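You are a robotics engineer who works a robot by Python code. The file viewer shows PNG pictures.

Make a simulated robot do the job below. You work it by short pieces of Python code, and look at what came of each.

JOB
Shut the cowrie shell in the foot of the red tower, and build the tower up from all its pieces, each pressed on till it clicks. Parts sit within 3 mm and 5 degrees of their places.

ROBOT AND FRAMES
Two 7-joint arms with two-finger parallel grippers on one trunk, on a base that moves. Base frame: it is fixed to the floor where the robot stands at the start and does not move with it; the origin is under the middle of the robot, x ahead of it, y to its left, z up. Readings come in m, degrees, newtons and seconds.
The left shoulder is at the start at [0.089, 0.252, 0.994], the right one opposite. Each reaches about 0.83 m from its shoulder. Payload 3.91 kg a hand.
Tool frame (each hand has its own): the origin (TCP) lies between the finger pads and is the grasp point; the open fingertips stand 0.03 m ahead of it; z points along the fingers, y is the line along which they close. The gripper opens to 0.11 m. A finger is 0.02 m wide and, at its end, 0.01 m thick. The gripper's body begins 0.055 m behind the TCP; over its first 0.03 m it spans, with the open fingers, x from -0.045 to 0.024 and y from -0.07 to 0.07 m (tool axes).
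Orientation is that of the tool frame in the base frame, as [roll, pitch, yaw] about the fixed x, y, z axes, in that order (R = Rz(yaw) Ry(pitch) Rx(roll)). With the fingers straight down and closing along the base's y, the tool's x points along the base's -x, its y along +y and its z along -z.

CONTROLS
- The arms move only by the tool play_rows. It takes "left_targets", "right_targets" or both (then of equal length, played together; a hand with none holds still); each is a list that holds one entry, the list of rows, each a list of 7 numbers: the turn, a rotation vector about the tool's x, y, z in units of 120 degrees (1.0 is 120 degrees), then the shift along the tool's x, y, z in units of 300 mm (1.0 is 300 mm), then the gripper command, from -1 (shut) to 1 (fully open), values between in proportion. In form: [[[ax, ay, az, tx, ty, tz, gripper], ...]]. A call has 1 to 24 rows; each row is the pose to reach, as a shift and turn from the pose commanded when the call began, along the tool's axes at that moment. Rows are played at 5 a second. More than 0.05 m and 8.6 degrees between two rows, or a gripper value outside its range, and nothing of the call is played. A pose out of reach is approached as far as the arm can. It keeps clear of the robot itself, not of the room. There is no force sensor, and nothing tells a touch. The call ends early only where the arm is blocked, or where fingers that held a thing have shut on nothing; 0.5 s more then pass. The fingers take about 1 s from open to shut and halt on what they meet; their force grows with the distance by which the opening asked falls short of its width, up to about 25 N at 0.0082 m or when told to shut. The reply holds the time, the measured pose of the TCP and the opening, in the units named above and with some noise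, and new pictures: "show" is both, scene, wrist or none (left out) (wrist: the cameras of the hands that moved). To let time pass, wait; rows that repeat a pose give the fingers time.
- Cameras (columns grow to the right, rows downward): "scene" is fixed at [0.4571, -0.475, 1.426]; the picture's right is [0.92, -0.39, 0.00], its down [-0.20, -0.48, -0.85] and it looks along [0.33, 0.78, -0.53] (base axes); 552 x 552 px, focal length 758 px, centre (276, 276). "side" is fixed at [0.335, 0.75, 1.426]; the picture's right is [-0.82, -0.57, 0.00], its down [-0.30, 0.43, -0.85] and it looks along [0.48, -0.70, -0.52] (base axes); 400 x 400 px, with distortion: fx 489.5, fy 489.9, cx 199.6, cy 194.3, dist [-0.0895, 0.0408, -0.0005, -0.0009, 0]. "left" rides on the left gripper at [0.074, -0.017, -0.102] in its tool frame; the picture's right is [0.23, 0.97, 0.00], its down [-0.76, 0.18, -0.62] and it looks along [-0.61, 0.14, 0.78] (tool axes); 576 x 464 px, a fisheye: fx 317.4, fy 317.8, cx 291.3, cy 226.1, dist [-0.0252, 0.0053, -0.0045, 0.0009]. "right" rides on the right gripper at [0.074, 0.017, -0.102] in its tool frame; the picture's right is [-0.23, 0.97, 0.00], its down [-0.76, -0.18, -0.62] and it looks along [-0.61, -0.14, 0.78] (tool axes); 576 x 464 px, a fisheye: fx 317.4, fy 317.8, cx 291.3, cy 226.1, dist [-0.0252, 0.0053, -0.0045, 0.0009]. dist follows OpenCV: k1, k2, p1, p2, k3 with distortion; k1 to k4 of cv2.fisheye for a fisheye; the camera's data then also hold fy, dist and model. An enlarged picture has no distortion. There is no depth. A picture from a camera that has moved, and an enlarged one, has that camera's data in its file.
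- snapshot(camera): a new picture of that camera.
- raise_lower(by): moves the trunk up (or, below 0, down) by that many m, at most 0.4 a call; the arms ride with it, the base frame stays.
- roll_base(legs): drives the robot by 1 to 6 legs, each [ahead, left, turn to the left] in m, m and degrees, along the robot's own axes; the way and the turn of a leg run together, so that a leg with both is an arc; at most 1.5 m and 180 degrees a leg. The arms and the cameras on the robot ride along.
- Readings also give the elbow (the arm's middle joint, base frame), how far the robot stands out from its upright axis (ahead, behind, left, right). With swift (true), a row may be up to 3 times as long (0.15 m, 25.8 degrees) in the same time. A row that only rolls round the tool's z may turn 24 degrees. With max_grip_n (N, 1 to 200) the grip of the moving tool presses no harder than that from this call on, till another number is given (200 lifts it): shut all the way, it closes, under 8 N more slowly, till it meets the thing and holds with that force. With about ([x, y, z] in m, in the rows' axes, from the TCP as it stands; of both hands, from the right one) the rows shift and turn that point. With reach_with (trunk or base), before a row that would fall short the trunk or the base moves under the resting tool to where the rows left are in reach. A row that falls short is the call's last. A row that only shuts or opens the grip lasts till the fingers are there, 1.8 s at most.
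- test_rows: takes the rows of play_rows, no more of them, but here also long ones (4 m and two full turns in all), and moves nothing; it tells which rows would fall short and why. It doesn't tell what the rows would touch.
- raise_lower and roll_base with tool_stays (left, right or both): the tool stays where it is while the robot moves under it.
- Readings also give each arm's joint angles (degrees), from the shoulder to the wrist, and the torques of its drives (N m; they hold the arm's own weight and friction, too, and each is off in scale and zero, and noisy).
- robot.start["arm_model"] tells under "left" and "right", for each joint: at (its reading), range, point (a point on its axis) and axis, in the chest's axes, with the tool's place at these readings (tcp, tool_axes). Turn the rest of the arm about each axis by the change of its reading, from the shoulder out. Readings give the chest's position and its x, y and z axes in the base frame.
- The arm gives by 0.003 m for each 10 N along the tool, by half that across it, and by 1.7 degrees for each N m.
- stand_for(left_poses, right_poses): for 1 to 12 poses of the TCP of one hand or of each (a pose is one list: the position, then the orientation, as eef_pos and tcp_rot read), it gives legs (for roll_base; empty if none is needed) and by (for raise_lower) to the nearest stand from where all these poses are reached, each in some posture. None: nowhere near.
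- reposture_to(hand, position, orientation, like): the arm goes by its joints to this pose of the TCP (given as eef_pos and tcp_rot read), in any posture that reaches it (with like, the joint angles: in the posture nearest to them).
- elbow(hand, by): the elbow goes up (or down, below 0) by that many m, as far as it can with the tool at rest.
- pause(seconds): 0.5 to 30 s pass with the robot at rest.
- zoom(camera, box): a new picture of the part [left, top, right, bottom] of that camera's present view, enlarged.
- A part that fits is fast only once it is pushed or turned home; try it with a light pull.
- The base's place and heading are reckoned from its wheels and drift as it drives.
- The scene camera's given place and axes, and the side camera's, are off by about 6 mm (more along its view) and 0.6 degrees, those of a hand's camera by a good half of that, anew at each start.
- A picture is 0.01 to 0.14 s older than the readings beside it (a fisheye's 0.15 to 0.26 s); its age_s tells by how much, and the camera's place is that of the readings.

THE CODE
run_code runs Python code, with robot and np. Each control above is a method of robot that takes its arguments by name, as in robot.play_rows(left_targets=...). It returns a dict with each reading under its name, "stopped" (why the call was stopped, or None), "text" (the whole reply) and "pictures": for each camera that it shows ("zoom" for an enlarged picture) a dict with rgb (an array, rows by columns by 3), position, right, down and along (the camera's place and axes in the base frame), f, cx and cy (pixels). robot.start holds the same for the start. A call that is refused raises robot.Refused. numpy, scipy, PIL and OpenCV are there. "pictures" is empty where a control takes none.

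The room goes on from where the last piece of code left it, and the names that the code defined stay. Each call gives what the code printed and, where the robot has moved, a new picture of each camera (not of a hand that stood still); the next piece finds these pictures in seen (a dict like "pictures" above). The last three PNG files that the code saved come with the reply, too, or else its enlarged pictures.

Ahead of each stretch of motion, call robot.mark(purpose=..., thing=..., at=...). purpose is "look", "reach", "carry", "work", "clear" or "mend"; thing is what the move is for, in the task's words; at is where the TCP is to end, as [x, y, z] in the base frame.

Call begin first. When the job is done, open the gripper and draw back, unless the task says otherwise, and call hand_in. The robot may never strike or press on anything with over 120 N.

Request:
begin()

```text
The code runs in /workdir/runs/start0.
clock: 0.0
left_eef_pos: [0.4378, 0.3069, 1.043]
left_tcp_rot: [-180.0, 0.0, 179.9]
left_grip_width: 0.11
left_joint angles: [18.2, 132.9, 38.5, 107.7, 132.6, -89.3, 38.9]
left_joint torques: [10.59, 6.36, 5.41, -3.84, -0.02, 0.06, 0.04]
left_elbow: [0.1845, 0.4823, 1.2141]
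right_eef_pos: [0.4268, -0.0638, 1.145]
right_tcp_rot: [179.9, 0.1, -180.0]
right_grip_width: 0.1099
right_joint angles: [161.3, 17.7, -75.7, 84.3, -55.7, 115.2, -101.1]
right_joint torques: [15.12, -0.79, 7.24, -3.58, -0.1, 0.07, 0.1]
right_elbow: [0.3505, -0.3274, 1.1895]
trunk travel left (down, up): [-0.253, 0.261]
robot x, y, heading: [-0.0019, 0.0016, 0.1]
stands out: [0.49, 0.321, 0.564, 0.398]
chest position: [0.0726, 0.001, 1.006]
chest axes: [[0.8086, 0.0, -0.5884], [0.0, 1.0, 0.0], [0.5884, 0.0, 0.8086]]
at 0 s; pictures: scene, right, left, side
```

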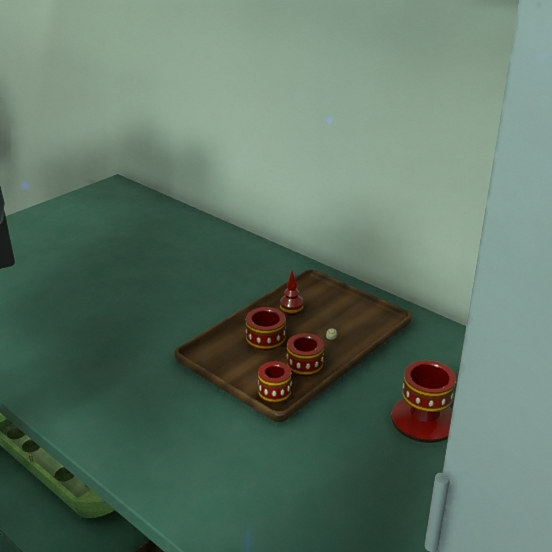

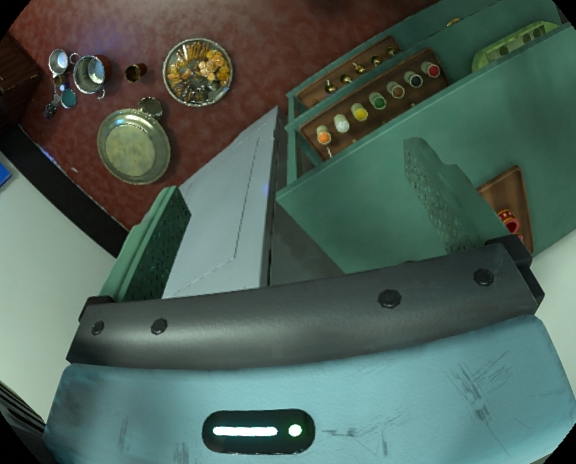

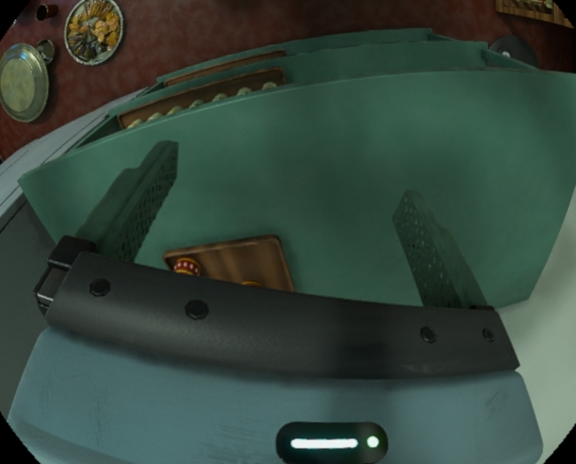

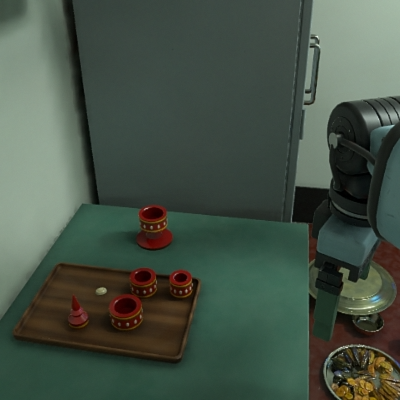

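```python
from PIL import Image
import json
print({k:v for k,v in robot.start.items() if k not in('pictures','text')})
for k,p in robot.start['pictures'].items(): print(k,{a:b for a,b in p.items() if a!='rgb'})
z1=robot.zoom(camera='scene',box=[225,255,375,405])['pictures']['zoom']
z2=robot.zoom(camera='scene',box=[370,345,470,445])['pictures']['zoom']
z3=robot.zoom(camera='side',box=[55,195,205,345])['pictures']['zoom']
for z in (z1,z2,z3): print({a:b for a,b in z.items() if a!='rgb'}, z['rgb'].shape)
```

```text
{'stopped': None, 'clock': 0.0, 'left_eef_pos': [0.4378, 0.3069, 1.043], 'left_tcp_rot': [-180.0, 0.0, 179.9], 'left_grip_width': 0.11, 'left_joint angles': [18.2, 132.9, 38.5, 107.7, 132.6, -89.3, 38.9], 'left_joint torques': [10.59, 6.36, 5.41, -3.84, -0.02, 0.06, 0.04], 'left_elbow': [0.1845, 0.4823, 1.2141], 'right_eef_pos': [0.4268, -0.0638, 1.145], 'right_tcp_rot': [179.9, 0.1, -180.0], 'right_grip_width': 0.1099, 'right_joint angles': [161.3, 17.7, -75.7, 84.3, -55.7, 115.2, -101.1], 'right_joint torques': [15.12, -0.79, 7.24, -3.58, -0.1, 0.07, 0.1], 'right_elbow': [0.3505, -0.3274, 1.1895], 'trunk travel left (down, up)': [-0.253, 0.261], 'robot x, y, heading': [-0.0019, 0.0016, 0.1], 'stands out': [0.49, 0.321, 0.564, 0.398], 'chest position': [0.0726, 0.001, 1.006], 'chest axes': [[0.8086, 0.0, -0.5884], [0.0, 1.0, 0.0], [0.5884, 0.0, 0.8086]], 'arm_model': {'left': {'at': [18.23, 132.95, 38.55, 107.72, 132.58, -89.31, 38.85], 'range': [[-66.0, 170.0], [-23.0, 147.0], [-147.0, 147.0], [2.0, 144.0], [-164.0, 164.0], [-115.0, 115.0], [-172.0, 172.0]], 'point': [[0.02, 0.182, 0.0], [0.02, 0.252, 0.0], [-0.0013, 0.3251, 0.0646], [-0.0329, 0.4829, 0.2357], [0.0291, 0.4383, 0.3045], [0.162, 0.3072, 0.3982], [0.1944, 0.3073, 0.3538]], 'axis': [[0.0, -1.0,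 0.0], [0.9498, 0.0, 0.3127], [0.2131, -0.732, -0.6471], [0.771, 0.5328, -0.3489], [-0.6366, 0.6272, -0.4488], [-0.5067, -0.7788, -0.3697], [-0.589, -0.0004, 0.8081]], 'slides': [False, False, False, False, False, False, False], 'tcp': [0.2739, 0.3073, 0.2447], 'tool_axes': [[-0.8081, 0.0, -0.589], [-0.0003, 1.0, 0.0003], [0.589, 0.0004, -0.8081]]}, 'right': {'at': [161.34, 17.74, -75.65, 84.3, -55.67, 115.16, -101.14], 'range': [[-66.0, 170.0], [-23.0, 147.0], [-147.0, 147.0], [2.0, 144.0], [-164.0, 164.0], [-115.0, 115.0], [-172.0, 172.0]], 'point': [[0.02, -0.182, 0.0], [0.02, -0.252, 0.0], [0.0504, -0.2824, 0.0901], [0.1172, -0.3257, 0.3111], [0.116, -0.2503, 0.3809], [0.0932, -0.0648, 0.4742], [0.1255, -0.0648, 0.4298]], 'axis': [[0.0, -1.0, 0.0], [0.9474, 0.0, -0.32], [0.3048, -0.3047, 0.9024], [-0.942, -0.236, 0.2385], [-0.1093, 0.8879, 0.4468], [-0.7932, 0.193, -0.5776], [0.5887, 0.0004, -0.8083]], 'slides': [False, False, False, False, False, False, False], 'tcp': [0.205, -0.0647, 0.3206], 'tool_axes': [[-0.8083, -0.0002, -0.5887], [-0.0004, 1.0, 0.0002], [0.5887, 0.0004, -0.8083]]}}}
scene {'position': array([ 0.4571, -0.475 ,  1.426 ]), 'right': array([ 0.9207, -0.3903,  0.    ]), 'down': array([-0.205 , -0.4837, -0.8509]), 'along': array([ 0.3321,  0.7834, -0.5253]), 'f': 758.3, 'cx': 276.0, 'cy': 276.0, 'age_s': 0.106}
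right {'position': array([ 0.3541, -0.0471,  1.2456]), 'right': array([0.2269, 0.9739, 0.0012]), 'down': array([ 0.761 , -0.1782,  0.6238]), 'along': array([ 0.6078, -0.1406, -0.7816]), 'f': 317.4, 'cx': 291.3, 'cy': 226.1, 'fy': 317.8, 'dist': array([-0.0252,  0.0053, -0.0045,  0.0009]), 'model': 'fisheye', 'age_s': 0.233}
left {'position': array([0.364 , 0.2915, 1.1452]), 'right': array([-2.259e-01,  9.741e-01,  7.000e-04]), 'down': array([0.7616, 0.1762, 0.6236]), 'along': array([ 0.6074,  0.1414, -0.7818]), 'f': 317.4, 'cx': 291.3, 'cy': 226.1, 'fy': 317.8, 'dist': array([-0.0252,  0.0053, -0.0045,  0.0009]), 'model': 'fisheye', 'age_s': 0.23}
side {'position': array([0.335, 0.75 , 1.426]), 'right': array([-0.8223, -0.569 ,  0.    ]), 'down': array([-0.2986,  0.4315, -0.8513]), 'along': array([ 0.4844, -0.7   , -0.5248]), 'f': 489.5, 'cx': 199.6, 'cy': 194.3, 'fy': 489.9, 'dist': array([-0.0895,  0.0408, -0.0005, -0.0009,  0.    ]), 'model': 'radial', 'age_s': 0.108}
{'position': array([ 0.4571, -0.475 ,  1.426 ]), 'right': array([ 0.9207, -0.3903,  0.    ]), 'down': array([-0.205 , -0.4837, -0.8509]), 'along': array([ 0.3321,  0.7834, -0.5253]), 'f': 2790.6, 'cx': 187.7, 'cy': 77.3, 'age_s': 0.106} (552, 552, 3)
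{'position': array([ 0.4571, -0.475 ,  1.426 ]), 'right': array([ 0.9207, -0.3903,  0.    ]), 'down': array([-0.205 , -0.4837, -0.8509]), 'along': array([ 0.3321,  0.7834, -0.5253]), 'f': 4185.8, 'cx': -518.9, 'cy': -380.9, 'age_s': 0.106} (552, 552, 3)
{'position': array([0.335, 0.75 , 1.426]), 'right': array([-0.8223, -0.569 ,  0.    ]), 'down': array([-0.2986,  0.4315, -0.8513]), 'along': array([ 0.4844, -0.7   , -0.5248]), 'f': 1285.7, 'cx': 385.4, 'cy': -1.9, 'age_s': 0.108} (400, 400, 3)
at 0 s; pictures: 002_zoom.png, 003_zoom.png, 004_zoom.png
```

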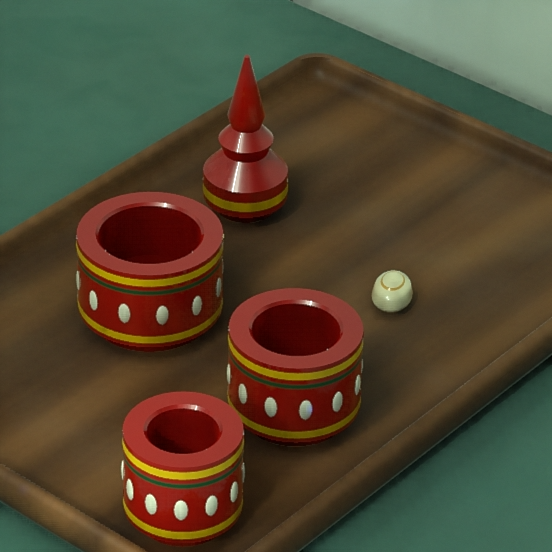

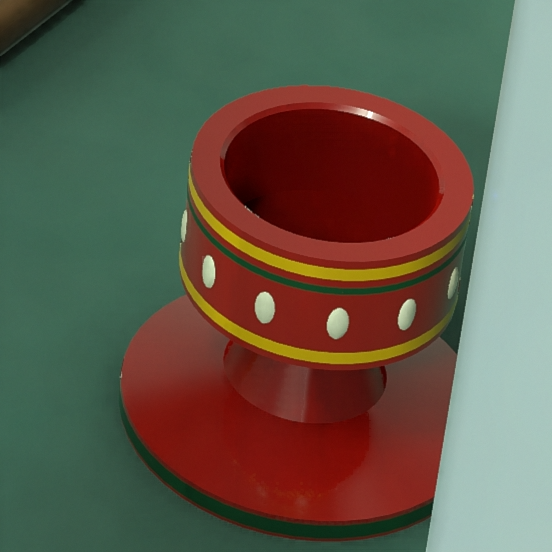

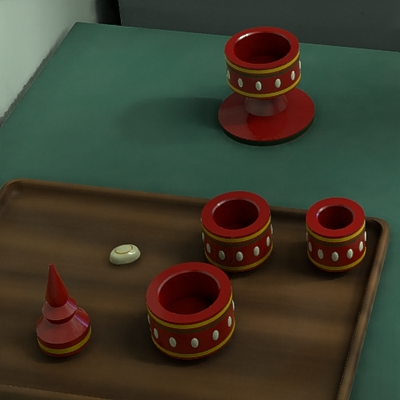

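```python
import cv2, pickle
Z={}
def zm(name,cam,c,h):
    z=robot.zoom(camera=cam,box=[c[0]-h,c[1]-h,c[0]+h,c[1]+h])['pictures']['zoom']; Z[name]=z; return z
zm('sc_A','scene',(266,327),46);zm('sc_B','scene',(306,354),46);zm('sc_C','scene',(275,382),46);zm('sc_S','scene',(300,305),46);zm('sc_F','scene',(425,398),46)
zm('si_A','side',(126,312),33);zm('si_B','side',(160,283),34);zm('si_S','side',(88,305),33);zm('si_F','side',(154,228),33)
def up(z,s): return np.array(Image.fromarray(z['rgb']).resize((s,s),Image.LANCZOS))
Image.fromarray(np.vstack([np.hstack([up(Z['si_A'],600),up(Z['si_B'],600)]),np.hstack([up(Z['si_S'],600),up(Z['si_F'],600)])])).save('side4.png')
Image.fromarray(np.vstack([np.hstack([Z['sc_A']['rgb'],Z['sc_B']['rgb']]),np.hstack([Z['sc_C']['rgb'],Z['sc_S']['rgb']])])).save('scene4.png')
for k,z in Z.items(): print(k,z['f'],z['cx'],z['cy'])
```

```text
sc_A 4549.8 336.0 -30.0
sc_B 4549.8 96.0 -192.0
sc_C 4549.8 282.0 -360.0
sc_S 4549.8 132.0 102.0
sc_F 4549.8 -618.0 -456.0
si_A 2897.8 639.7 -502.6
si_B 2843.6 431.3 -317.9
si_S 2890.5 865.7 -460.8
si_F 2954.0 476.0 -4.0
at 0 s; pictures: side4.png, scene4.png
```

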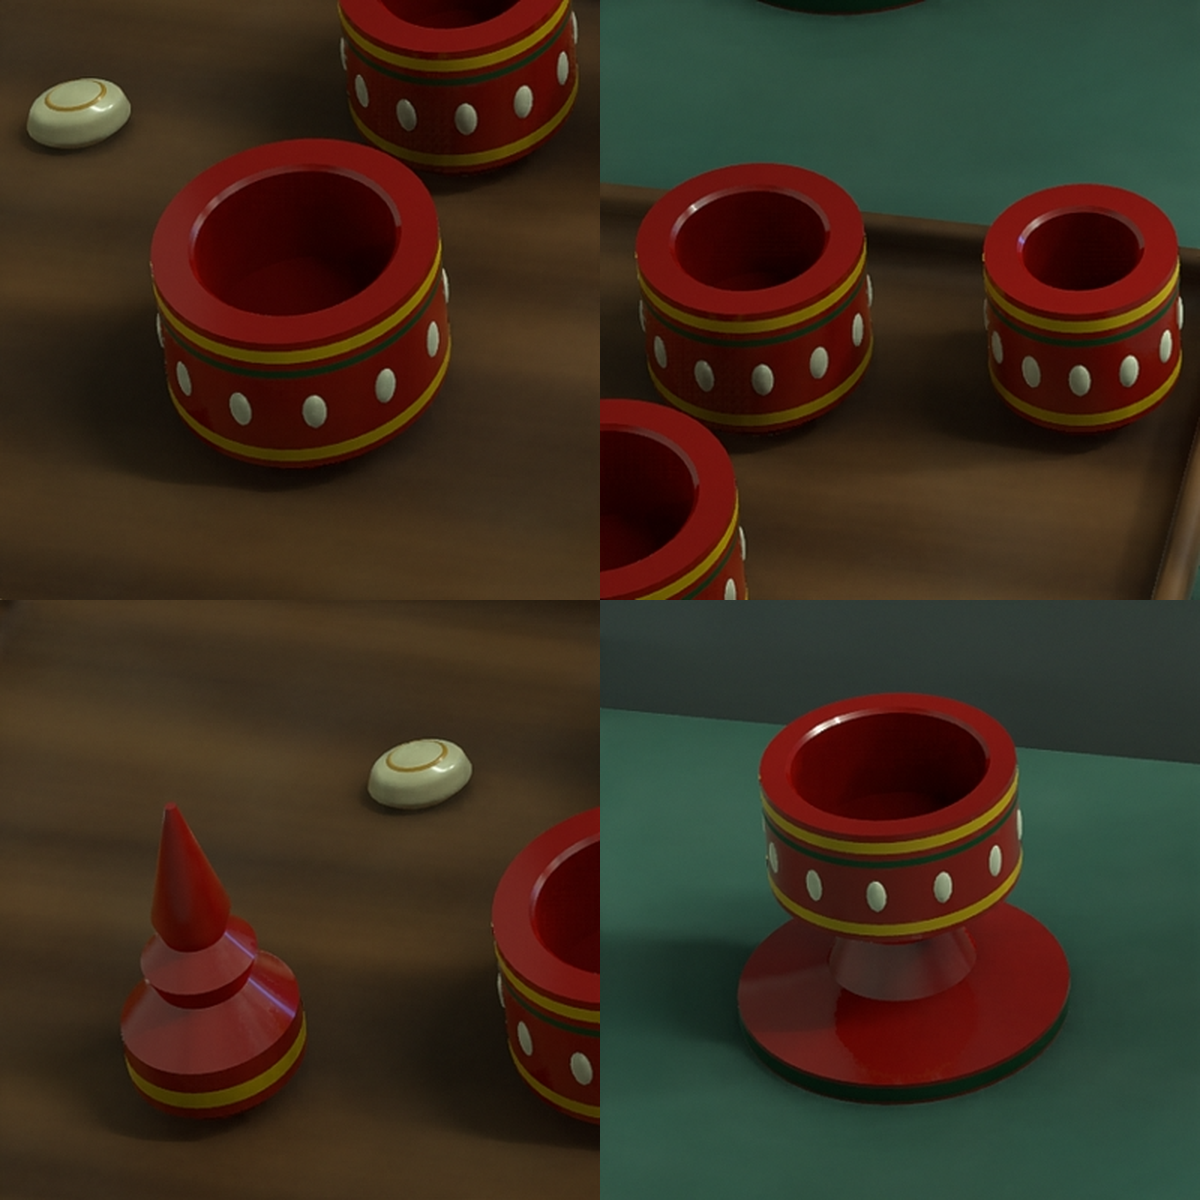

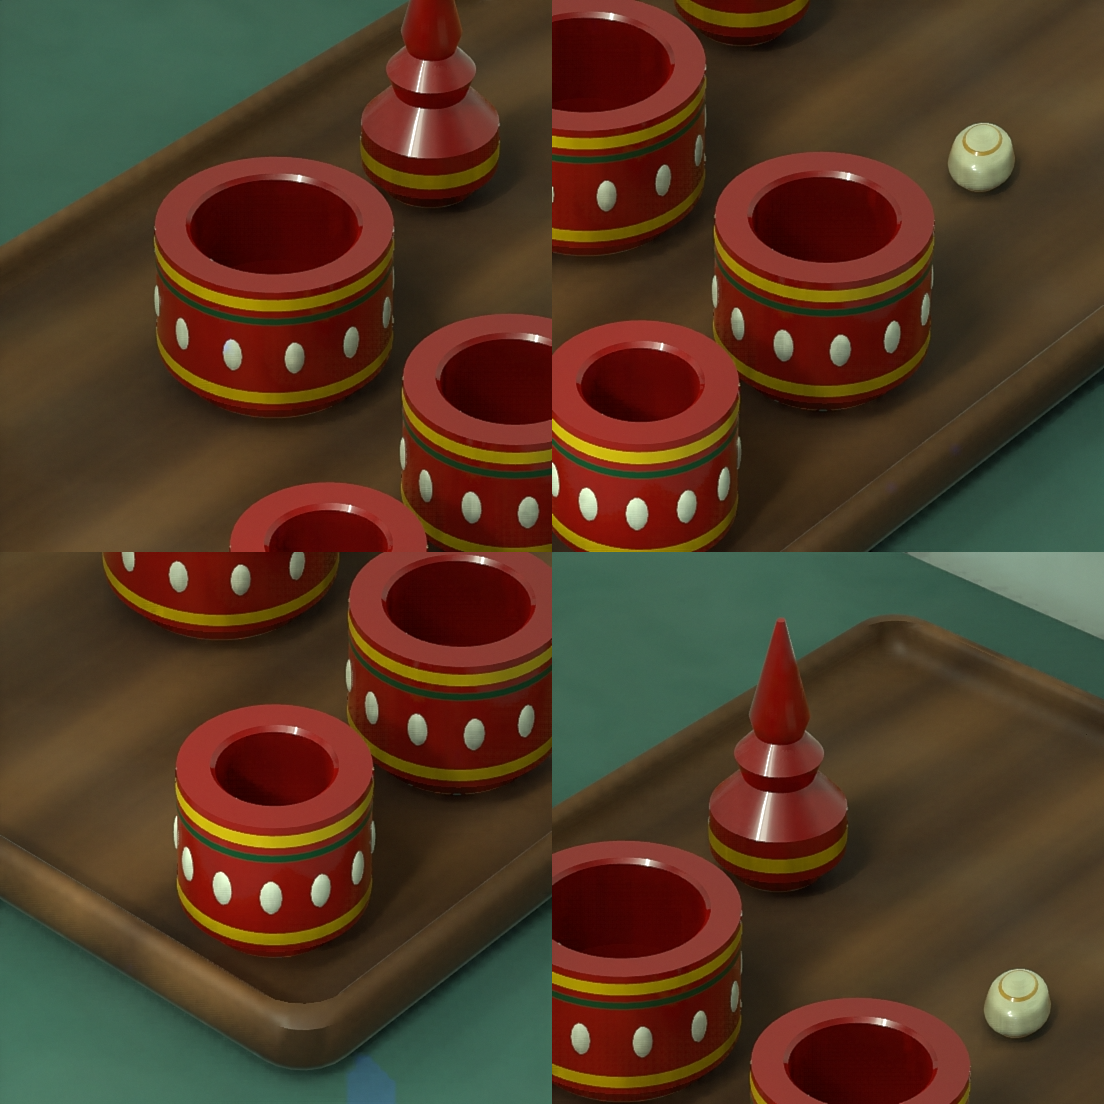

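```python
from scipy.spatial.transform import Rotation as Rot
from scipy.optimize import least_squares
np.set_printoptions(precision=4,suppress=True,linewidth=150)
def camR(p): return np.array([p['right'],p['down'],p['along']],float).T
def ray(p,u,v):
    K=np.array([[p['f'],0,p['cx']],[0,p.get('fy',p['f']),p['cy']],[0,0,1.]])
    pt=np.array([[[u,v]]],float)
    if p.get('model')=='fisheye': n=cv2.fisheye.undistortPoints(pt,K,np.array(p['dist'],float))[0,0]
    elif p.get('model')=='radial': n=cv2.undistortPoints(pt,K,np.array(p['dist'],float))[0,0]
    else: n=np.array([(u-p['cx'])/p['f'],(v-p['cy'])/p['f']])
    d=camR(p)@np.array([n[0],n[1],1]); return np.array(p['position'],float),d/np.linalg.norm(d)
def proj(p,X):
    X=np.atleast_2d(X).astype(float); c=(X-p['position'])@camR(p)
    K=np.array([[p['f'],0,p['cx']],[0,p.get('fy',p['f']),p['cy']],[0,0,1.]])
    if p.get('model')=='fisheye': return cv2.fisheye.projectPoints(c[None],np.zeros(3),np.zeros(3),K,np.array(p['dist'],float))[0][0]
    if p.get('model')=='radial': return cv2.projectPoints(c,np.zeros(3),np.zeros(3),K,np.array(p['dist'],float))[0][:,0]
    return np.stack([p['f']*c[:,0]/c[:,2]+p['cx'],p['f']*c[:,1]/c[:,2]+p['cy']],1)
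def tri(*obs):
    A=np.zeros((3,3));b=np.zeros(3);rs=[ray(*o) for o in obs]
    for o,d in rs: M=np.eye(3)-np.outer(d,d);A+=M;b+=M@o
    X=np.linalg.solve(A,b); return X,[round(float(np.linalg.norm(np.cross(X-o,d))),4) for o,d in rs]
def onz(p,u,v,z):
    o,d=ray(p,u,v); return o+d*(z-o[2])/d[2]
s=400/600
P0=robot.start['pictures']
pts={'A':((Z['sc_A'],274,218),(Z['si_A'],296*s,241*s)),
'B':((Z['sc_B'],825-552,215),(Z['si_B'],(751-600)*s,238*s)),
'C':((Z['sc_C'],274,762-552),(Z['si_B'],(1081-600)*s,248*s)),
'F':((Z['sc_F'],None,None),(Z['si_F'],(888-600)*s,(764-600)*s)),
'Stip':((Z['sc_S'],781-552,619-552),(Z['si_S'],170*s,(804-600)*s)),
'shelltop':((Z['sc_S'],1020-552,984-552),(Z['si_S'],416*s,(755-600)*s))}
pts['F']=((z2,331,167),pts['F'][1])
for k,o in pts.items(): print(k,tri(*o))
print('tray corner near',tri((P0['scene'],279,417),(P0['side'],198,280)))
print('tray corner',tri((P0['scene'],177,354),(P0['side'],179,360)))
print('tray corner',tri((P0['scene'],311,271),(P0['side'],15,333)))
print('tray corner',tri((P0['scene'],410,317),(P0['side'],57,265)))
for k in P0: Image.fromarray(P0[k]['rgb']).resize((P0[k]['rgb'].shape[1]*2,P0[k]['rgb'].shape[0]*2),Image.LANCZOS).save(f'{k}0.png')
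```

```text
A (array([0.7819, 0.3236, 0.8285]), [0.0022, 0.0022])
B (array([0.8072, 0.2477, 0.8279]), [0.0021, 0.0021])
C (array([0.748 , 0.211 , 0.8282]), [0.0023, 0.0023])
F (array([0.902 , 0.1033, 0.8521]), [0.0009, 0.0009])
Stip (array([0.8456, 0.3772, 0.8602]), [0.0027, 0.0027])
shelltop (array([0.8716, 0.2964, 0.7981]), [0.0021, 0.0021])
tray corner near (array([0.7374, 0.1677, 0.7937]), [0.0045, 0.0045])
tray corner (array([0.6571, 0.3392, 0.7911]), [0.0023, 0.0023])
tray corner (array([0.9154, 0.4586, 0.7963]), [0.0023, 0.0023])
tray corner (array([0.998 , 0.2918, 0.7917]), [0.0029, 0.0029])
at 0 s; pictures: right0.png, left0.png, side0.png
```

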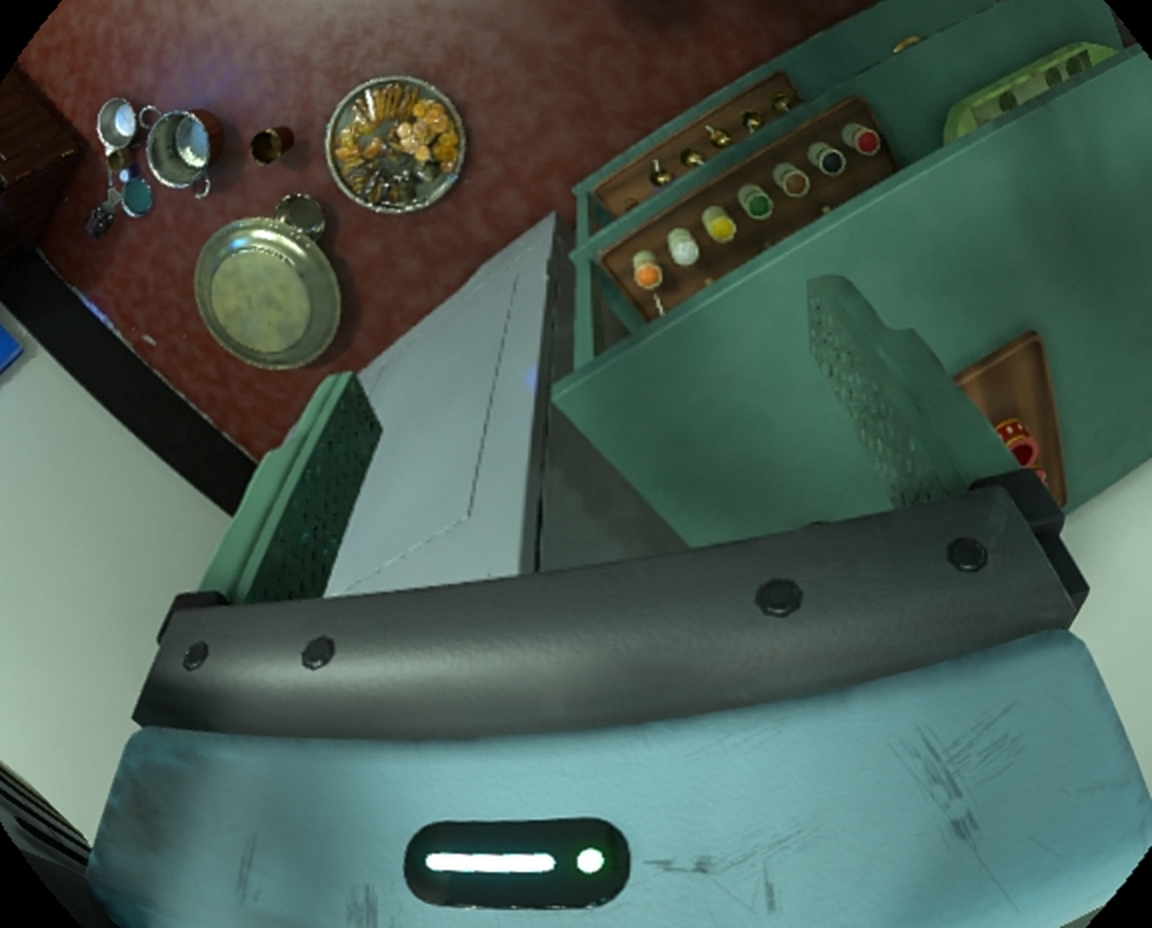

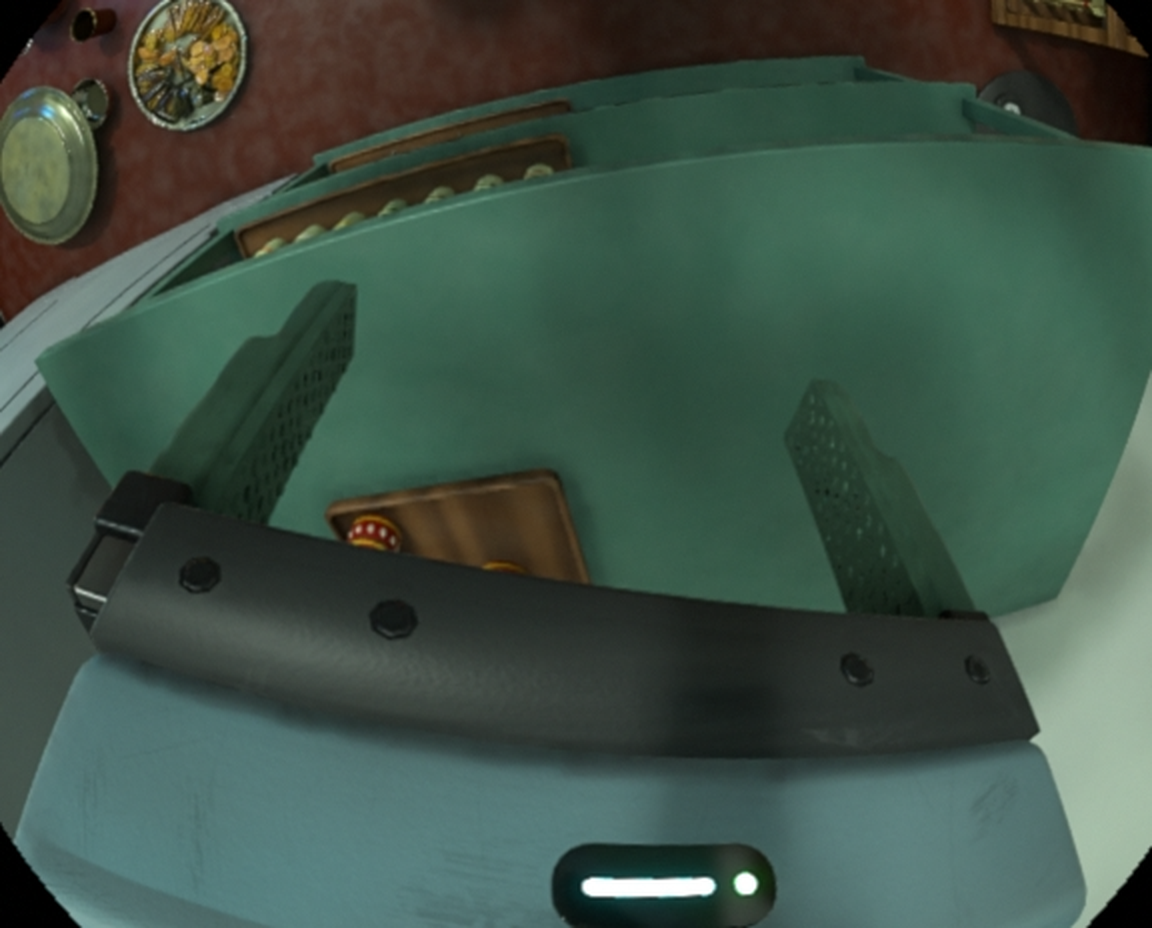

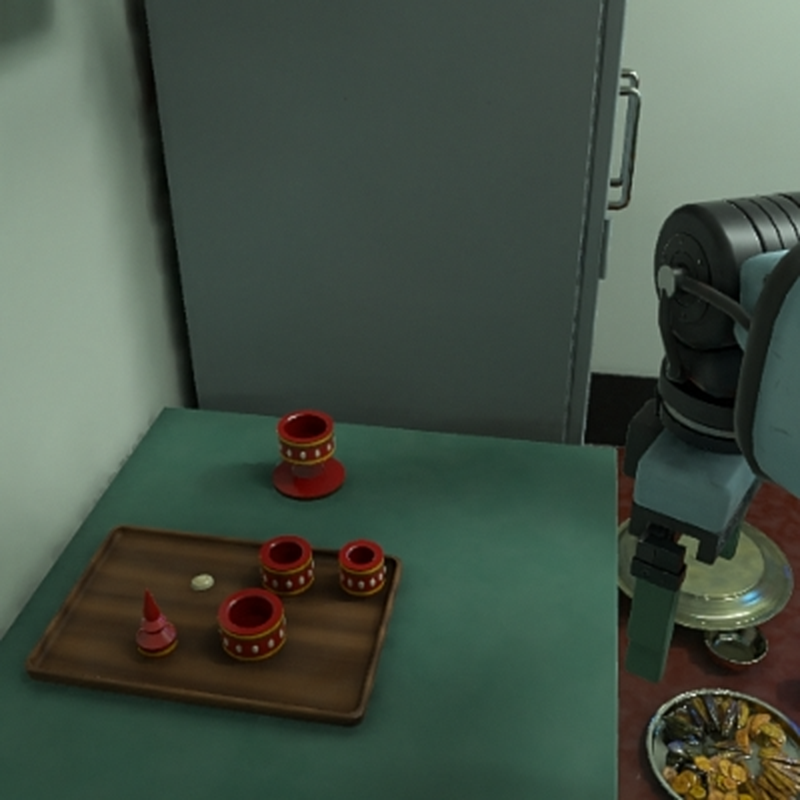

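```python
print('near right corner',tri((P0['side'],308.5,223.5),(P0['right'],276,198),(P0['left'],18.5,180.5)))
zt=0.78
for n,o in {'nr':(P0['side'],308.5,223.5),'fr':(P0['side'],82.5,204),'edge':(P0['side'],309,398),'fl':(P0['scene'],118,174),'edge2':(P0['scene'],0,405),'edge3':(P0['scene'],180,550),'fl2':(P0['left'],529,299),'edge4':(P0['left'],560,72),'edge5':(P0['left'],288,88)}.items(): print(n,onz(*o,zt))
print('floor')
for n,o in {'fridge corner':(P0['right'],277,106),'fridge other':(P0['right'],239,134),'plate':(P0['right'],198,72),'plate edge':(P0['right'],198,38),'plate edge2':(P0['right'],232,65),'plate2':(P0['right'],133,146),'cup':(P0['right'],135,73),'plateL':(P0['left'],94,30),'wood':(P0['left'],498,10),'disc':(P0['left'],512,50),'leg':(P0['left'],432,30)}.items(): print(n,onz(*o,0.0))
# fridge vertical edge rays
for o in [(P0['side'],312,0),(P0['side'],292,220),(P0['scene'],518,0),(P0['scene'],445,470),(P0['right'],268,280),(P0['side'],318,45),(P0['side'],75,0),(P0['side'],98,200)]:
    a,d=ray(*o); print(a,d, np.degrees(np.arctan2(d[1],d[0])))
import inspect
print([m for m in dir(robot) if not m.startswith('_')])
```

```text
near right corner (array([ 0.6509, -0.1414,  0.7822]), [0.0029, 0.0034, 0.0049])
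nr [ 0.652  -0.1491  0.78  ]
fr [1.1411 0.0886 0.78  ]
edge [0.4591 0.2783 0.78  ]
fl [0.721 0.987 0.78 ]
edge2 [0.4206 0.3379 0.78  ]
edge3 [0.5668 0.0355 0.78  ]
fl2 [0.7413 0.9934 0.78  ]
edge4 [0.2814 0.673  0.78  ]
edge5 [0.4507 0.3079 0.78  ]
floor
fridge corner [ 0.7089 -0.1871  0.    ]
fridge other [ 0.7894 -0.3732  0.    ]
plate [ 0.4799 -0.4537  0.    ]
plate edge [ 0.3445 -0.4102  0.    ]
plate edge2 [ 0.4948 -0.3138 -0.    ]
plate2 [ 0.6958 -0.8757  0.    ]
cup [ 0.383 -0.719  0.   ]
plateL [ 0.4852 -0.4594  0.    ]
wood [0.0378 1.0343 0.    ]
disc [0.1628 1.1648 0.    ]
leg [0.2552 0.79   0.    ]
[0.335 0.75  1.426] [ 0.3739 -0.9128 -0.1642] -67.72677807722827
[0.335 0.75  1.426] [ 0.3069 -0.7703 -0.5589] -68.27492705062731
[ 0.4571 -0.475   1.426 ] [ 0.6306  0.7515 -0.1941] 50.000734729901474
[ 0.4571 -0.475   1.426 ] [ 0.4592  0.5423 -0.7036] 49.74717020222979
[ 0.3541 -0.0471  1.2456] [ 0.7093 -0.2394 -0.663 ] -18.65221532089426
[0.335 0.75  1.426] [ 0.3488 -0.9049 -0.2437] -68.92122013318667
[0.335 0.75  1.426] [ 0.7374 -0.6554 -0.1634] -41.63035398246654
[0.335 0.75  1.426] [ 0.6384 -0.5643 -0.5235] -41.47527727333686
['Refused', 'start']
at 0 s; pictures: none, as the robot has not moved
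```

```python
def Rtool(yaw,tilt=0,tiltdir=None):
    # fingers down, camera toward the robot; yaw about z; tilt: fingers lean toward heading tiltdir (default yaw)
    R0=Rot.from_euler('z',yaw,degrees=True)*Rot.from_euler('xyz',[180,0,180],degrees=True)
    td=np.radians(yaw if tiltdir is None else tiltdir)
    return Rot.from_rotvec(np.radians(tilt)*np.array([np.sin(td),-np.cos(td),0]))*R0
def pose(p,R): return [float(x) for x in p]+[float(x) for x in R.as_euler('xyz',degrees=True)]
print(Rtool(0,20).as_matrix())
for tilt in (0,10,20,30,45):
    ps=[pose([0.872,0.296,0.818],Rtool(-30,tilt)),pose([0.782,0.324,0.83],Rtool(-16,tilt)),pose([0.748,0.211,0.83],Rtool(-16,tilt)),pose([0.846,0.377,0.825],Rtool(-16,tilt)),pose([0.902,0.103,0.87],Rtool(-16,tilt)),pose([0.902,0.103,1.02],Rtool(-16,tilt))]
    r=robot.stand_for(left_poses=ps); print('L',tilt,r['text'])
    r=robot.stand_for(right_poses=ps); print('R',tilt,r['text'])
r=robot.stand_for(left_poses=[pose([0.872,0.296,0.818],Rtool(60,0))]); print(r)
```

```text
[[-0.9397  0.      0.342 ]
 [ 0.      1.      0.    ]
 [-0.342   0.     -0.9397]]
L 0 legs: [[0.225, -0.075, 0.0], [0.0, 0.0, -30.0]]
by: 0.0
R 0 legs: [[0.225, 0.075, 0.0], [0.0, 0.0, 60.0]]
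by: 0.0
L 10 legs: [[0.225, 0.0, 0.0], [0.0, 0.0, -30.0]]
by: 0.0
R 10 legs: [[0.15, 0.15, 0.0], [0.0, 0.0, 60.0]]
by: 0.0
L 20 legs: [[0.225, 0.0, 0.0], [0.0, 0.0, -15.0]]
by: 0.0
R 20 legs: [[0.15, 0.075, 0.0], [0.0, 0.0, 60.0]]
by: 0.0
L 30 legs: [[0.225, -0.075, 0.0]]
by: 0.0
R 30 legs: [[0.15, 0.075, 0.0], [0.0, 0.0, 60.0]]
by: 0.0
L 45 legs: [[0.225, 0.0, 0.0]]
by: 0.0
R 45 legs: [[0.15, 0.225, 0.0], [0.0, 0.0, 30.0]]
by: 0.0
{'stopped': None, 'text': 'legs: [[0.225, 0.0, 0.0], [0.0, 0.0, -15.0]]\nby: 0.0', 'legs': [[0.225, 0.0, 0.0], [0.0, 0.0, -15.0]], 'by': 0.0, 'pictures': {}}
at 0 s; pictures: scene, side
```

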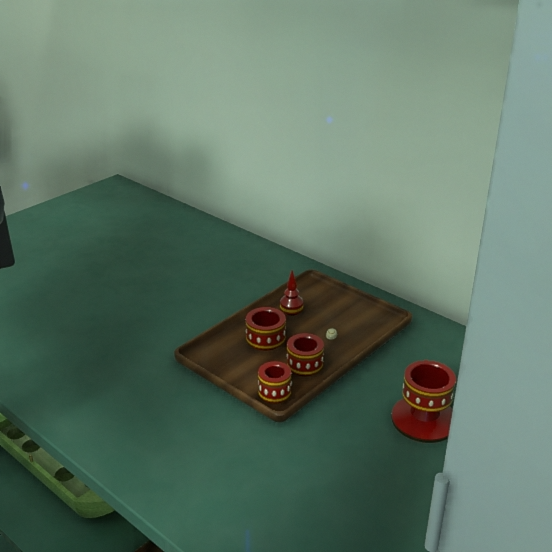

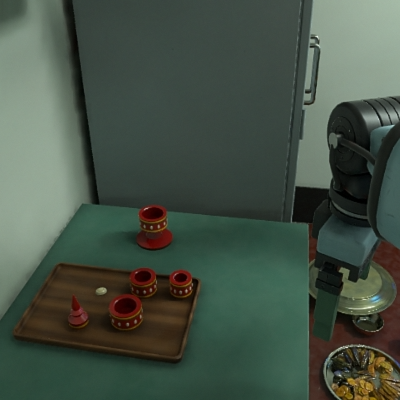

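```python
for cam in ('left','right'):
    for u in (60,150,240,330,420,510):
        print(cam,u,onz(P0[cam],u,0,0.0)[:2],onz(P0[cam],u,0,0.25)[:2])
nn=np.array([0.911,0.412,0]);tt=np.array([-0.412,0.911,0])
for n,o in {'low shelf corner':((P0['right'],286.5,94),(P0['left'],157,78)),'mid shelf':((P0['right'],285,127.5),(P0['left'],108,111))}.items():
    X,e=tri(*o);print(n,X,e,X@nn,X@tt)
a=robot.zoom(camera='left',box=[140,0,380,120])
b=robot.zoom(camera='right',box=[240,0,480,120])
```

```text
left 60 [ 0.3405 -0.6589] [ 0.3456 -0.4515]
left 150 [ 0.3675 -0.222 ] [ 0.3667 -0.1099]
left 240 [0.3436 0.1099] [0.348  0.1496]
left 330 [0.2781 0.406 ] [0.2969 0.381 ]
left 420 [0.1623 0.71  ] [0.2063 0.6187]
left 510 [-0.0374  1.0757] [0.0502 0.9045]
right 60 [-0.1241 -0.9625] [-0.0281 -0.7788]
right 150 [ 0.1117 -0.5492] [ 0.1604 -0.4485]
right 240 [ 0.2475 -0.2138] [ 0.2689 -0.1804]
right 330 [0.3256 0.1066] [0.3314 0.0757]
right 420 [0.3585 0.4591] [0.3576 0.3575]
right 510 [0.339  0.9121] [0.342  0.7196]
low shelf corner [ 0.6567 -0.134   0.0538] [0.0023, 0.0023] 0.5430012702172914 -0.3926498036511894
mid shelf [ 0.6598 -0.1343  0.4152] [0.0025, 0.0025] 0.545769923024958 -0.39424825066189206
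at 0 s; pictures: 026_zoom.png, 027_zoom.png
```

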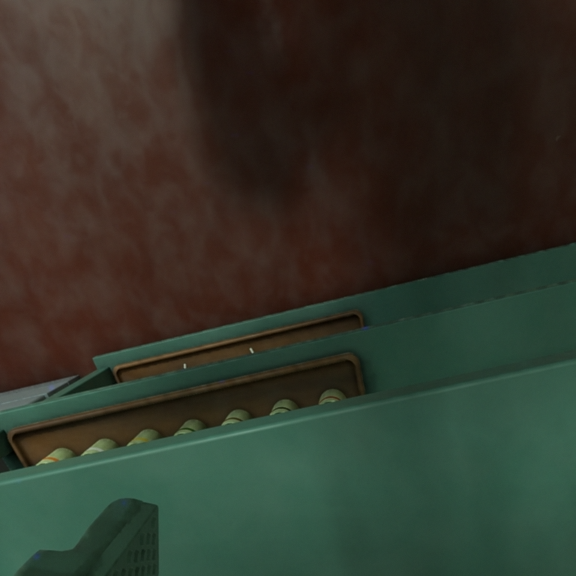

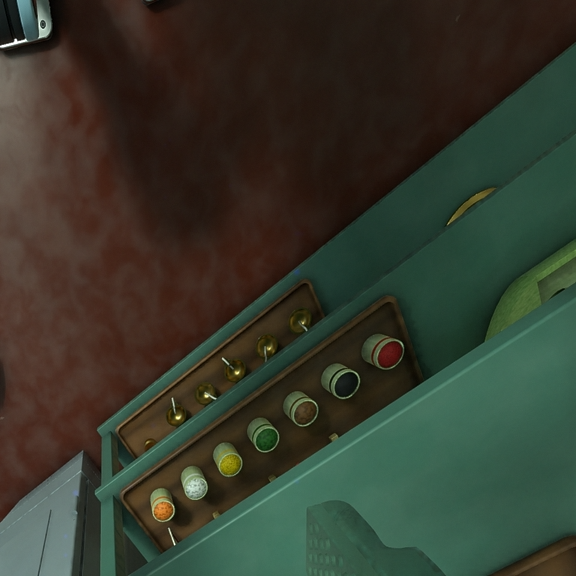

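```python
pz=b['pictures']['zoom']
for uv in [(52,38),(0,50),(158,0),(150,3)]:
    print(uv,onz(pz,*uv,0.1),onz(pz,*uv,0.25))
AM=robot.start['arm_model']
def fk(side,q):
    m=AM[side];R=np.eye(3);t=np.zeros(3);pts=[]
    for i in range(7):
        p=np.array(m['point'][i]);pts.append(R@p+t)
        Ri=Rot.from_rotvec(np.radians(q[i]-m['at'][i])*np.array(m['axis'][i])).as_matrix()
        t=t+R@(p-Ri@p);R=R@Ri
    return R@np.array(m['tcp'])+t,R@np.array(m['tool_axes']).T,pts
Rc0=np.array(robot.start['chest axes']).T;pc0=np.array(robot.start['chest position'])
p,R,_=fk('right',AM['right']['at']);print(pc0+Rc0@p,Rc0@R)
def ik(side,P,Rw,pc,Rc,q0,w=0.002):
    m=AM[side];lo,hi=np.array(m['range']).T
    Pt=Rc.T@(np.array(P)-pc);Rt=Rc.T@Rw.as_matrix()
    def f(q):
        p,R,_=fk(side,q);return np.r_[(p-Pt)*100,Rot.from_matrix(R@Rt.T).as_rotvec()*30,(q-q0)*w]
    r=least_squares(f,np.clip(q0,lo+1.01,hi-1.01),bounds=(lo+1,hi-1));p,R,pts=fk(side,r.x)
    return r.x,np.linalg.norm(p-Pt),pc+Rc@pts[3]
def chest(x,y,h):
    Rz=Rot.from_euler('z',h,degrees=True).as_matrix();return np.array([x,y,0])+Rz@pc0,Rz@Rc0
for dn,t_,h in [(0.2,0.15,24.3),(0.24,0.12,24.3),(0.24,0.15,24.3)]:
    xy=dn*nn+t_*tt;pc,Rc=chest(xy[0],xy[1],h);print('stand',xy,h)
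    q=np.array(AM['right']['at'])
    for n,P,Rw in [('shell',[0.868,0.29,0.815],Rtool(60,20)),('shell put',[0.902,0.103,0.87],Rtool(20,0)),('A',[0.776,0.321,0.83],Rtool(-10,20)),('F',[0.895,0.103,0.885],Rtool(10,20)),('C',[0.74,0.211,0.83],Rtool(0,20)),('S',[0.838,0.373,0.828],Rtool(30,20)),('top',[0.895,0.103,1.02],Rtool(10,20))]:
        q,e,el=ik('right',P,Rw,pc,Rc,q);print(n,q.round(0),round(e,4),'elbow n,t,z',round(el@nn,3),round(el@tt,3),round(el[2],3))
```

```text
(52, 38) [ 0.1162 -0.0697  0.1   ] [ 0.1473 -0.0667  0.25  ]
(0, 50) [ 0.1101 -0.1461  0.1   ] [ 0.1421 -0.1332  0.25  ]
(158, 0) [0.1162 0.0838 0.1   ] [0.1474 0.0666 0.25  ]
(150, 3) [0.1163 0.0725 0.1   ] [0.1475 0.0568 0.25  ]
[ 0.427  -0.0637  1.1446] [[-1.     -0.0002  0.0004]
 [-0.0002  1.      0.0004]
 [-0.0004  0.0004 -1.    ]]
stand [0.1204 0.219  0.    ] 24.3
shell [ 132.   37. -100.   77.  -90.   64. -171.] 0.022 elbow n,t,z 0.571 -0.279 1.016
shell put [ 137.   40. -101.   50.  -81.   92. -167.] 0.0 elbow n,t,z 0.557 -0.295 1.042
A [ 134.   28. -100.   86. -102.   85.  -87.] 0.0 elbow n,t,z 0.594 -0.231 1.034
F [ 138.   54.  -96.   78.  -96.   79. -141.] 0.0 elbow n,t,z 0.503 -0.354 1.036
C [ 134.   50.  -98.  111. -106.   85.  -94.] 0.0 elbow n,t,z 0.523 -0.337 1.024
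S [ 129.   22.  -93.   65.  -99.   73. -141.] 0.0 elbow n,t,z 0.607 -0.199 1.009
top [ 147.   48.  -89.   66.  -94.   94. -148.] 0.0 elbow n,t,z 0.517 -0.328 1.084
stand [0.1692 0.2082 0.    ] 24.3
shell [ 130.   38.  -96.   82.  -90.   67. -171.] 0.0041 elbow n,t,z 0.607 -0.315 1.01
shell put [ 138.   48.  -99.   70.  -82.   93. -155.] 0.0 elbow n,t,z 0.567 -0.36 1.042
A [ 134.   28.  -98.   95. -103.   89.  -78.] 0.0 elbow n,t,z 0.635 -0.259 1.032
F [ 138.   59.  -95.   92.  -98.   82. -132.] 0.0 elbow n,t,z 0.522 -0.4 1.033
C [ 134.   49.  -97.  119. -106.   88.  -85.] 0.0 elbow n,t,z 0.567 -0.363 1.023
S [ 129.   24.  -93.   77. -102.   75. -130.] 0.0 elbow n,t,z 0.644 -0.239 1.011
top [ 148.   53.  -87.   81.  -94.   97. -139.] 0.0 elbow n,t,z 0.537 -0.378 1.079
stand [0.1568 0.2355 0.    ] 24.3
shell [ 131.   42.  -98.   84.  -90.   65. -171.] 0.0101 elbow n,t,z 0.595 -0.301 1.014
shell put [ 139.   50. -101.   67.  -82.   92. -159.] 0.0 elbow n,t,z 0.562 -0.336 1.043
A [ 135.   32.  -99.   97. -103.   88.  -81.] 0.0 elbow n,t,z 0.624 -0.252 1.034
F [ 138.   61.  -96.   89.  -98.   81. -137.] 0.0 elbow n,t,z 0.512 -0.378 1.032
C [ 134.   54.  -97.  120. -106.   87.  -89.] 0.0 elbow n,t,z 0.547 -0.352 1.022
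S [ 130.   28.  -94.   79. -101.   75. -133.] 0.0 elbow n,t,z 0.636 -0.231 1.012
top [ 148.   55.  -87.   79.  -94.   97. -143.] 0.0 elbow n,t,z 0.529 -0.356 1.077
at 0 s; pictures: none, as the robot has not moved
```

```python
b2=robot.zoom(camera='right',box=[100,0,460,60])['pictures']['zoom']
a2=robot.zoom(camera='left',box=[140,0,500,60])['pictures']['zoom']
```

```text
at 0 s; pictures: 028_zoom.png, 029_zoom.png
```

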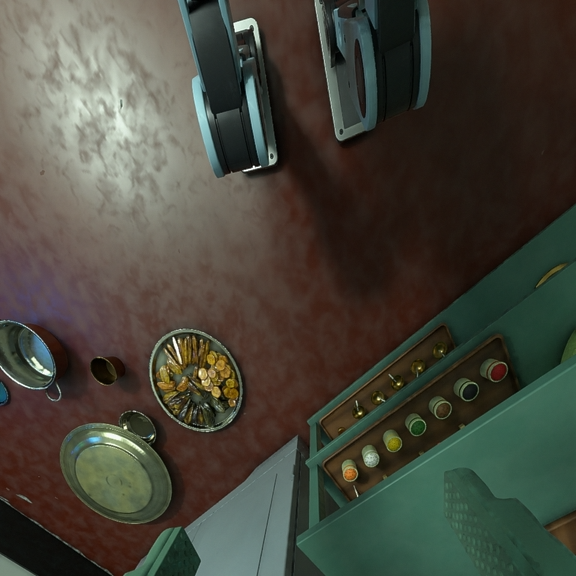

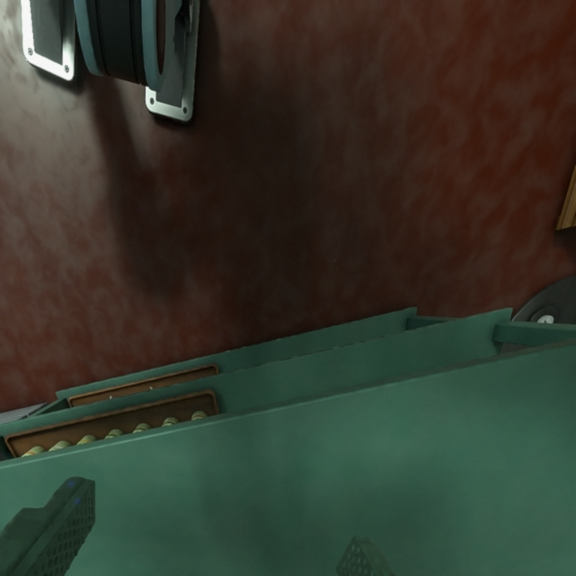

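```python
print('toe',tri((b2,275,163),(a2,72,79)))
for z in (0.25,0.35,0.45): print('knee',z,onz(b2,220,178,z),onz(b2,370,130,z),onz(a2,95,75,z),onz(a2,155,88,z))
for dn,t_,h in [(0.28,0.21,35),(0.30,0.22,35),(0.29,0.20,40)]:
    xy=dn*nn+t_*tt;pc,Rc=chest(xy[0],xy[1],h);print('stand',xy,h)
    q=np.array(AM['right']['at'])
    for n,P,Rw in [('shell',[0.872,0.296,0.818],Rtool(50,0)),('shell put',[0.902,0.103,0.87],Rtool(15,0)),('A',[0.782,0.324,0.83],Rtool(-10,0)),('F',[0.902,0.103,0.885],Rtool(-10,0)),('C',[0.748,0.211,0.83],Rtool(-10,0)),('S',[0.846,0.377,0.828],Rtool(-10,0)),('top',[0.902,0.103,1.06],Rtool(-10,0))]:
        q,e,el=ik('right',P,Rw,pc,Rc,q);print(n,q.round(0),round(e,4),'elbow n,t,z',round(el@nn,3),round(el@tt,3),round(el[2],3))
# shell direction: ring on its top
zs1=zm('sc_sh','scene',(331.5,334),15);zs2=zm('si_sh','side',(101.5,291),12)
def ortho(p,c,z,half=0.02,n=500):
    g=np.linspace(-half,half,n);Y,X=np.meshgrid(-g,-g)   # up = +x, left = +y
    P=np.stack([c[0]+X.ravel(),c[1]+Y.ravel(),np.full(n*n,z)],1);uv=proj(p,P).astype(np.float32)
    return cv2.remap(p['rgb'],uv[:,0].reshape(n,n),uv[:,1].reshape(n,n),cv2.INTER_CUBIC)
Image.fromarray(np.vstack([np.hstack([ortho(zs1,(0.8716,0.2964),0.798),ortho(zs2,(0.8716,0.2964),0.798)]),np.hstack([up(zs1,500),up(zs2,500)])])).save('o.png')
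```

```text
toe (array([ 0.0938, -0.076 ,  0.0202]), [0.0013, 0.0013])
knee 0.25 [ 0.1378 -0.1797  0.25  ] [0.1451 0.1098 0.25  ] [0.136  0.0339 0.25  ] [0.127  0.1257 0.25  ]
knee 0.35 [ 0.1595 -0.1664  0.35  ] [0.1661 0.094  0.35  ] [0.1615 0.0627 0.35  ] [0.1535 0.1442 0.35  ]
knee 0.45 [ 0.1813 -0.1531  0.45  ] [0.1871 0.0783 0.45  ] [0.187  0.0915 0.45  ] [0.18   0.1627 0.45  ]
stand [0.1686 0.3067 0.    ] 35
shell [ 133.   60.  -97.   86.  -86.   89. -168.] 0.0 elbow n,t,z 0.654 -0.252 1.013
shell put [ 139.   79.  -94.   82.  -89.   99. -157.] 0.0 elbow n,t,z 0.562 -0.319 1.013
A [134.  62. -96. 106. -86.  90. -91.] 0.0 elbow n,t,z 0.644 -0.261 1.017
F [ 140.   79.  -93.   81.  -89.  101. -132.] 0.0 elbow n,t,z 0.564 -0.318 1.016
C [136.  83. -96. 121. -87.  93. -97.] 0.0 elbow n,t,z 0.544 -0.328 1.004
S [ 132.   49.  -95.   85.  -86.   90. -100.] 0.0 elbow n,t,z 0.691 -0.205 1.017
top [ 169.   65. -109.   62.  -84.  114. -139.] 0.0172 elbow n,t,z 0.594 -0.28 1.101
stand [0.1827 0.324  0.    ] 35
shell [ 133.   63.  -98.   92.  -87.   89. -167.] 0.0 elbow n,t,z 0.658 -0.257 1.012
shell put [ 139.   83.  -94.   85.  -89.  100. -157.] 0.0 elbow n,t,z 0.563 -0.318 1.009
A [134.  65. -95. 111. -86.  91. -90.] 0.0 elbow n,t,z 0.649 -0.265 1.015
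F [ 140.   82.  -92.   85.  -89.  102. -133.] 0.0 elbow n,t,z 0.565 -0.317 1.011
C [136.  87. -95. 124. -87.  93. -97.] 0.0 elbow n,t,z 0.543 -0.326 1.0
S [132.  53. -95.  91. -86.  90. -98.] 0.0 elbow n,t,z 0.698 -0.213 1.016
top [ 169.   69. -107.   67.  -85.  114. -138.] 0.028 elbow n,t,z 0.6 -0.285 1.087
stand [0.1818 0.3017 0.    ] 40
shell [ 134.   69.  -98.   94.  -87.   89. -165.] 0.0 elbow n,t,z 0.664 -0.268 1.011
shell put [ 140.   89.  -93.   89.  -90.  101. -155.] 0.0 elbow n,t,z 0.566 -0.329 1.001
A [134.  70. -95. 113. -87.  91. -87.] 0.0 elbow n,t,z 0.659 -0.272 1.011
F [ 139.   89.  -90.   88.  -90.  104. -130.] 0.0 elbow n,t,z 0.568 -0.327 1.003
C [135.  92. -94. 127. -87.  94. -95.] 0.0 elbow n,t,z 0.551 -0.334 0.995
S [132.  58. -94.  93. -87.  91. -95.] 0.0 elbow n,t,z 0.707 -0.222 1.013
top [ 169.   76. -104.   72.  -89.  114. -135.] 0.046 elbow n,t,z 0.611 -0.298 1.064
at 0 s; pictures: o.png
```

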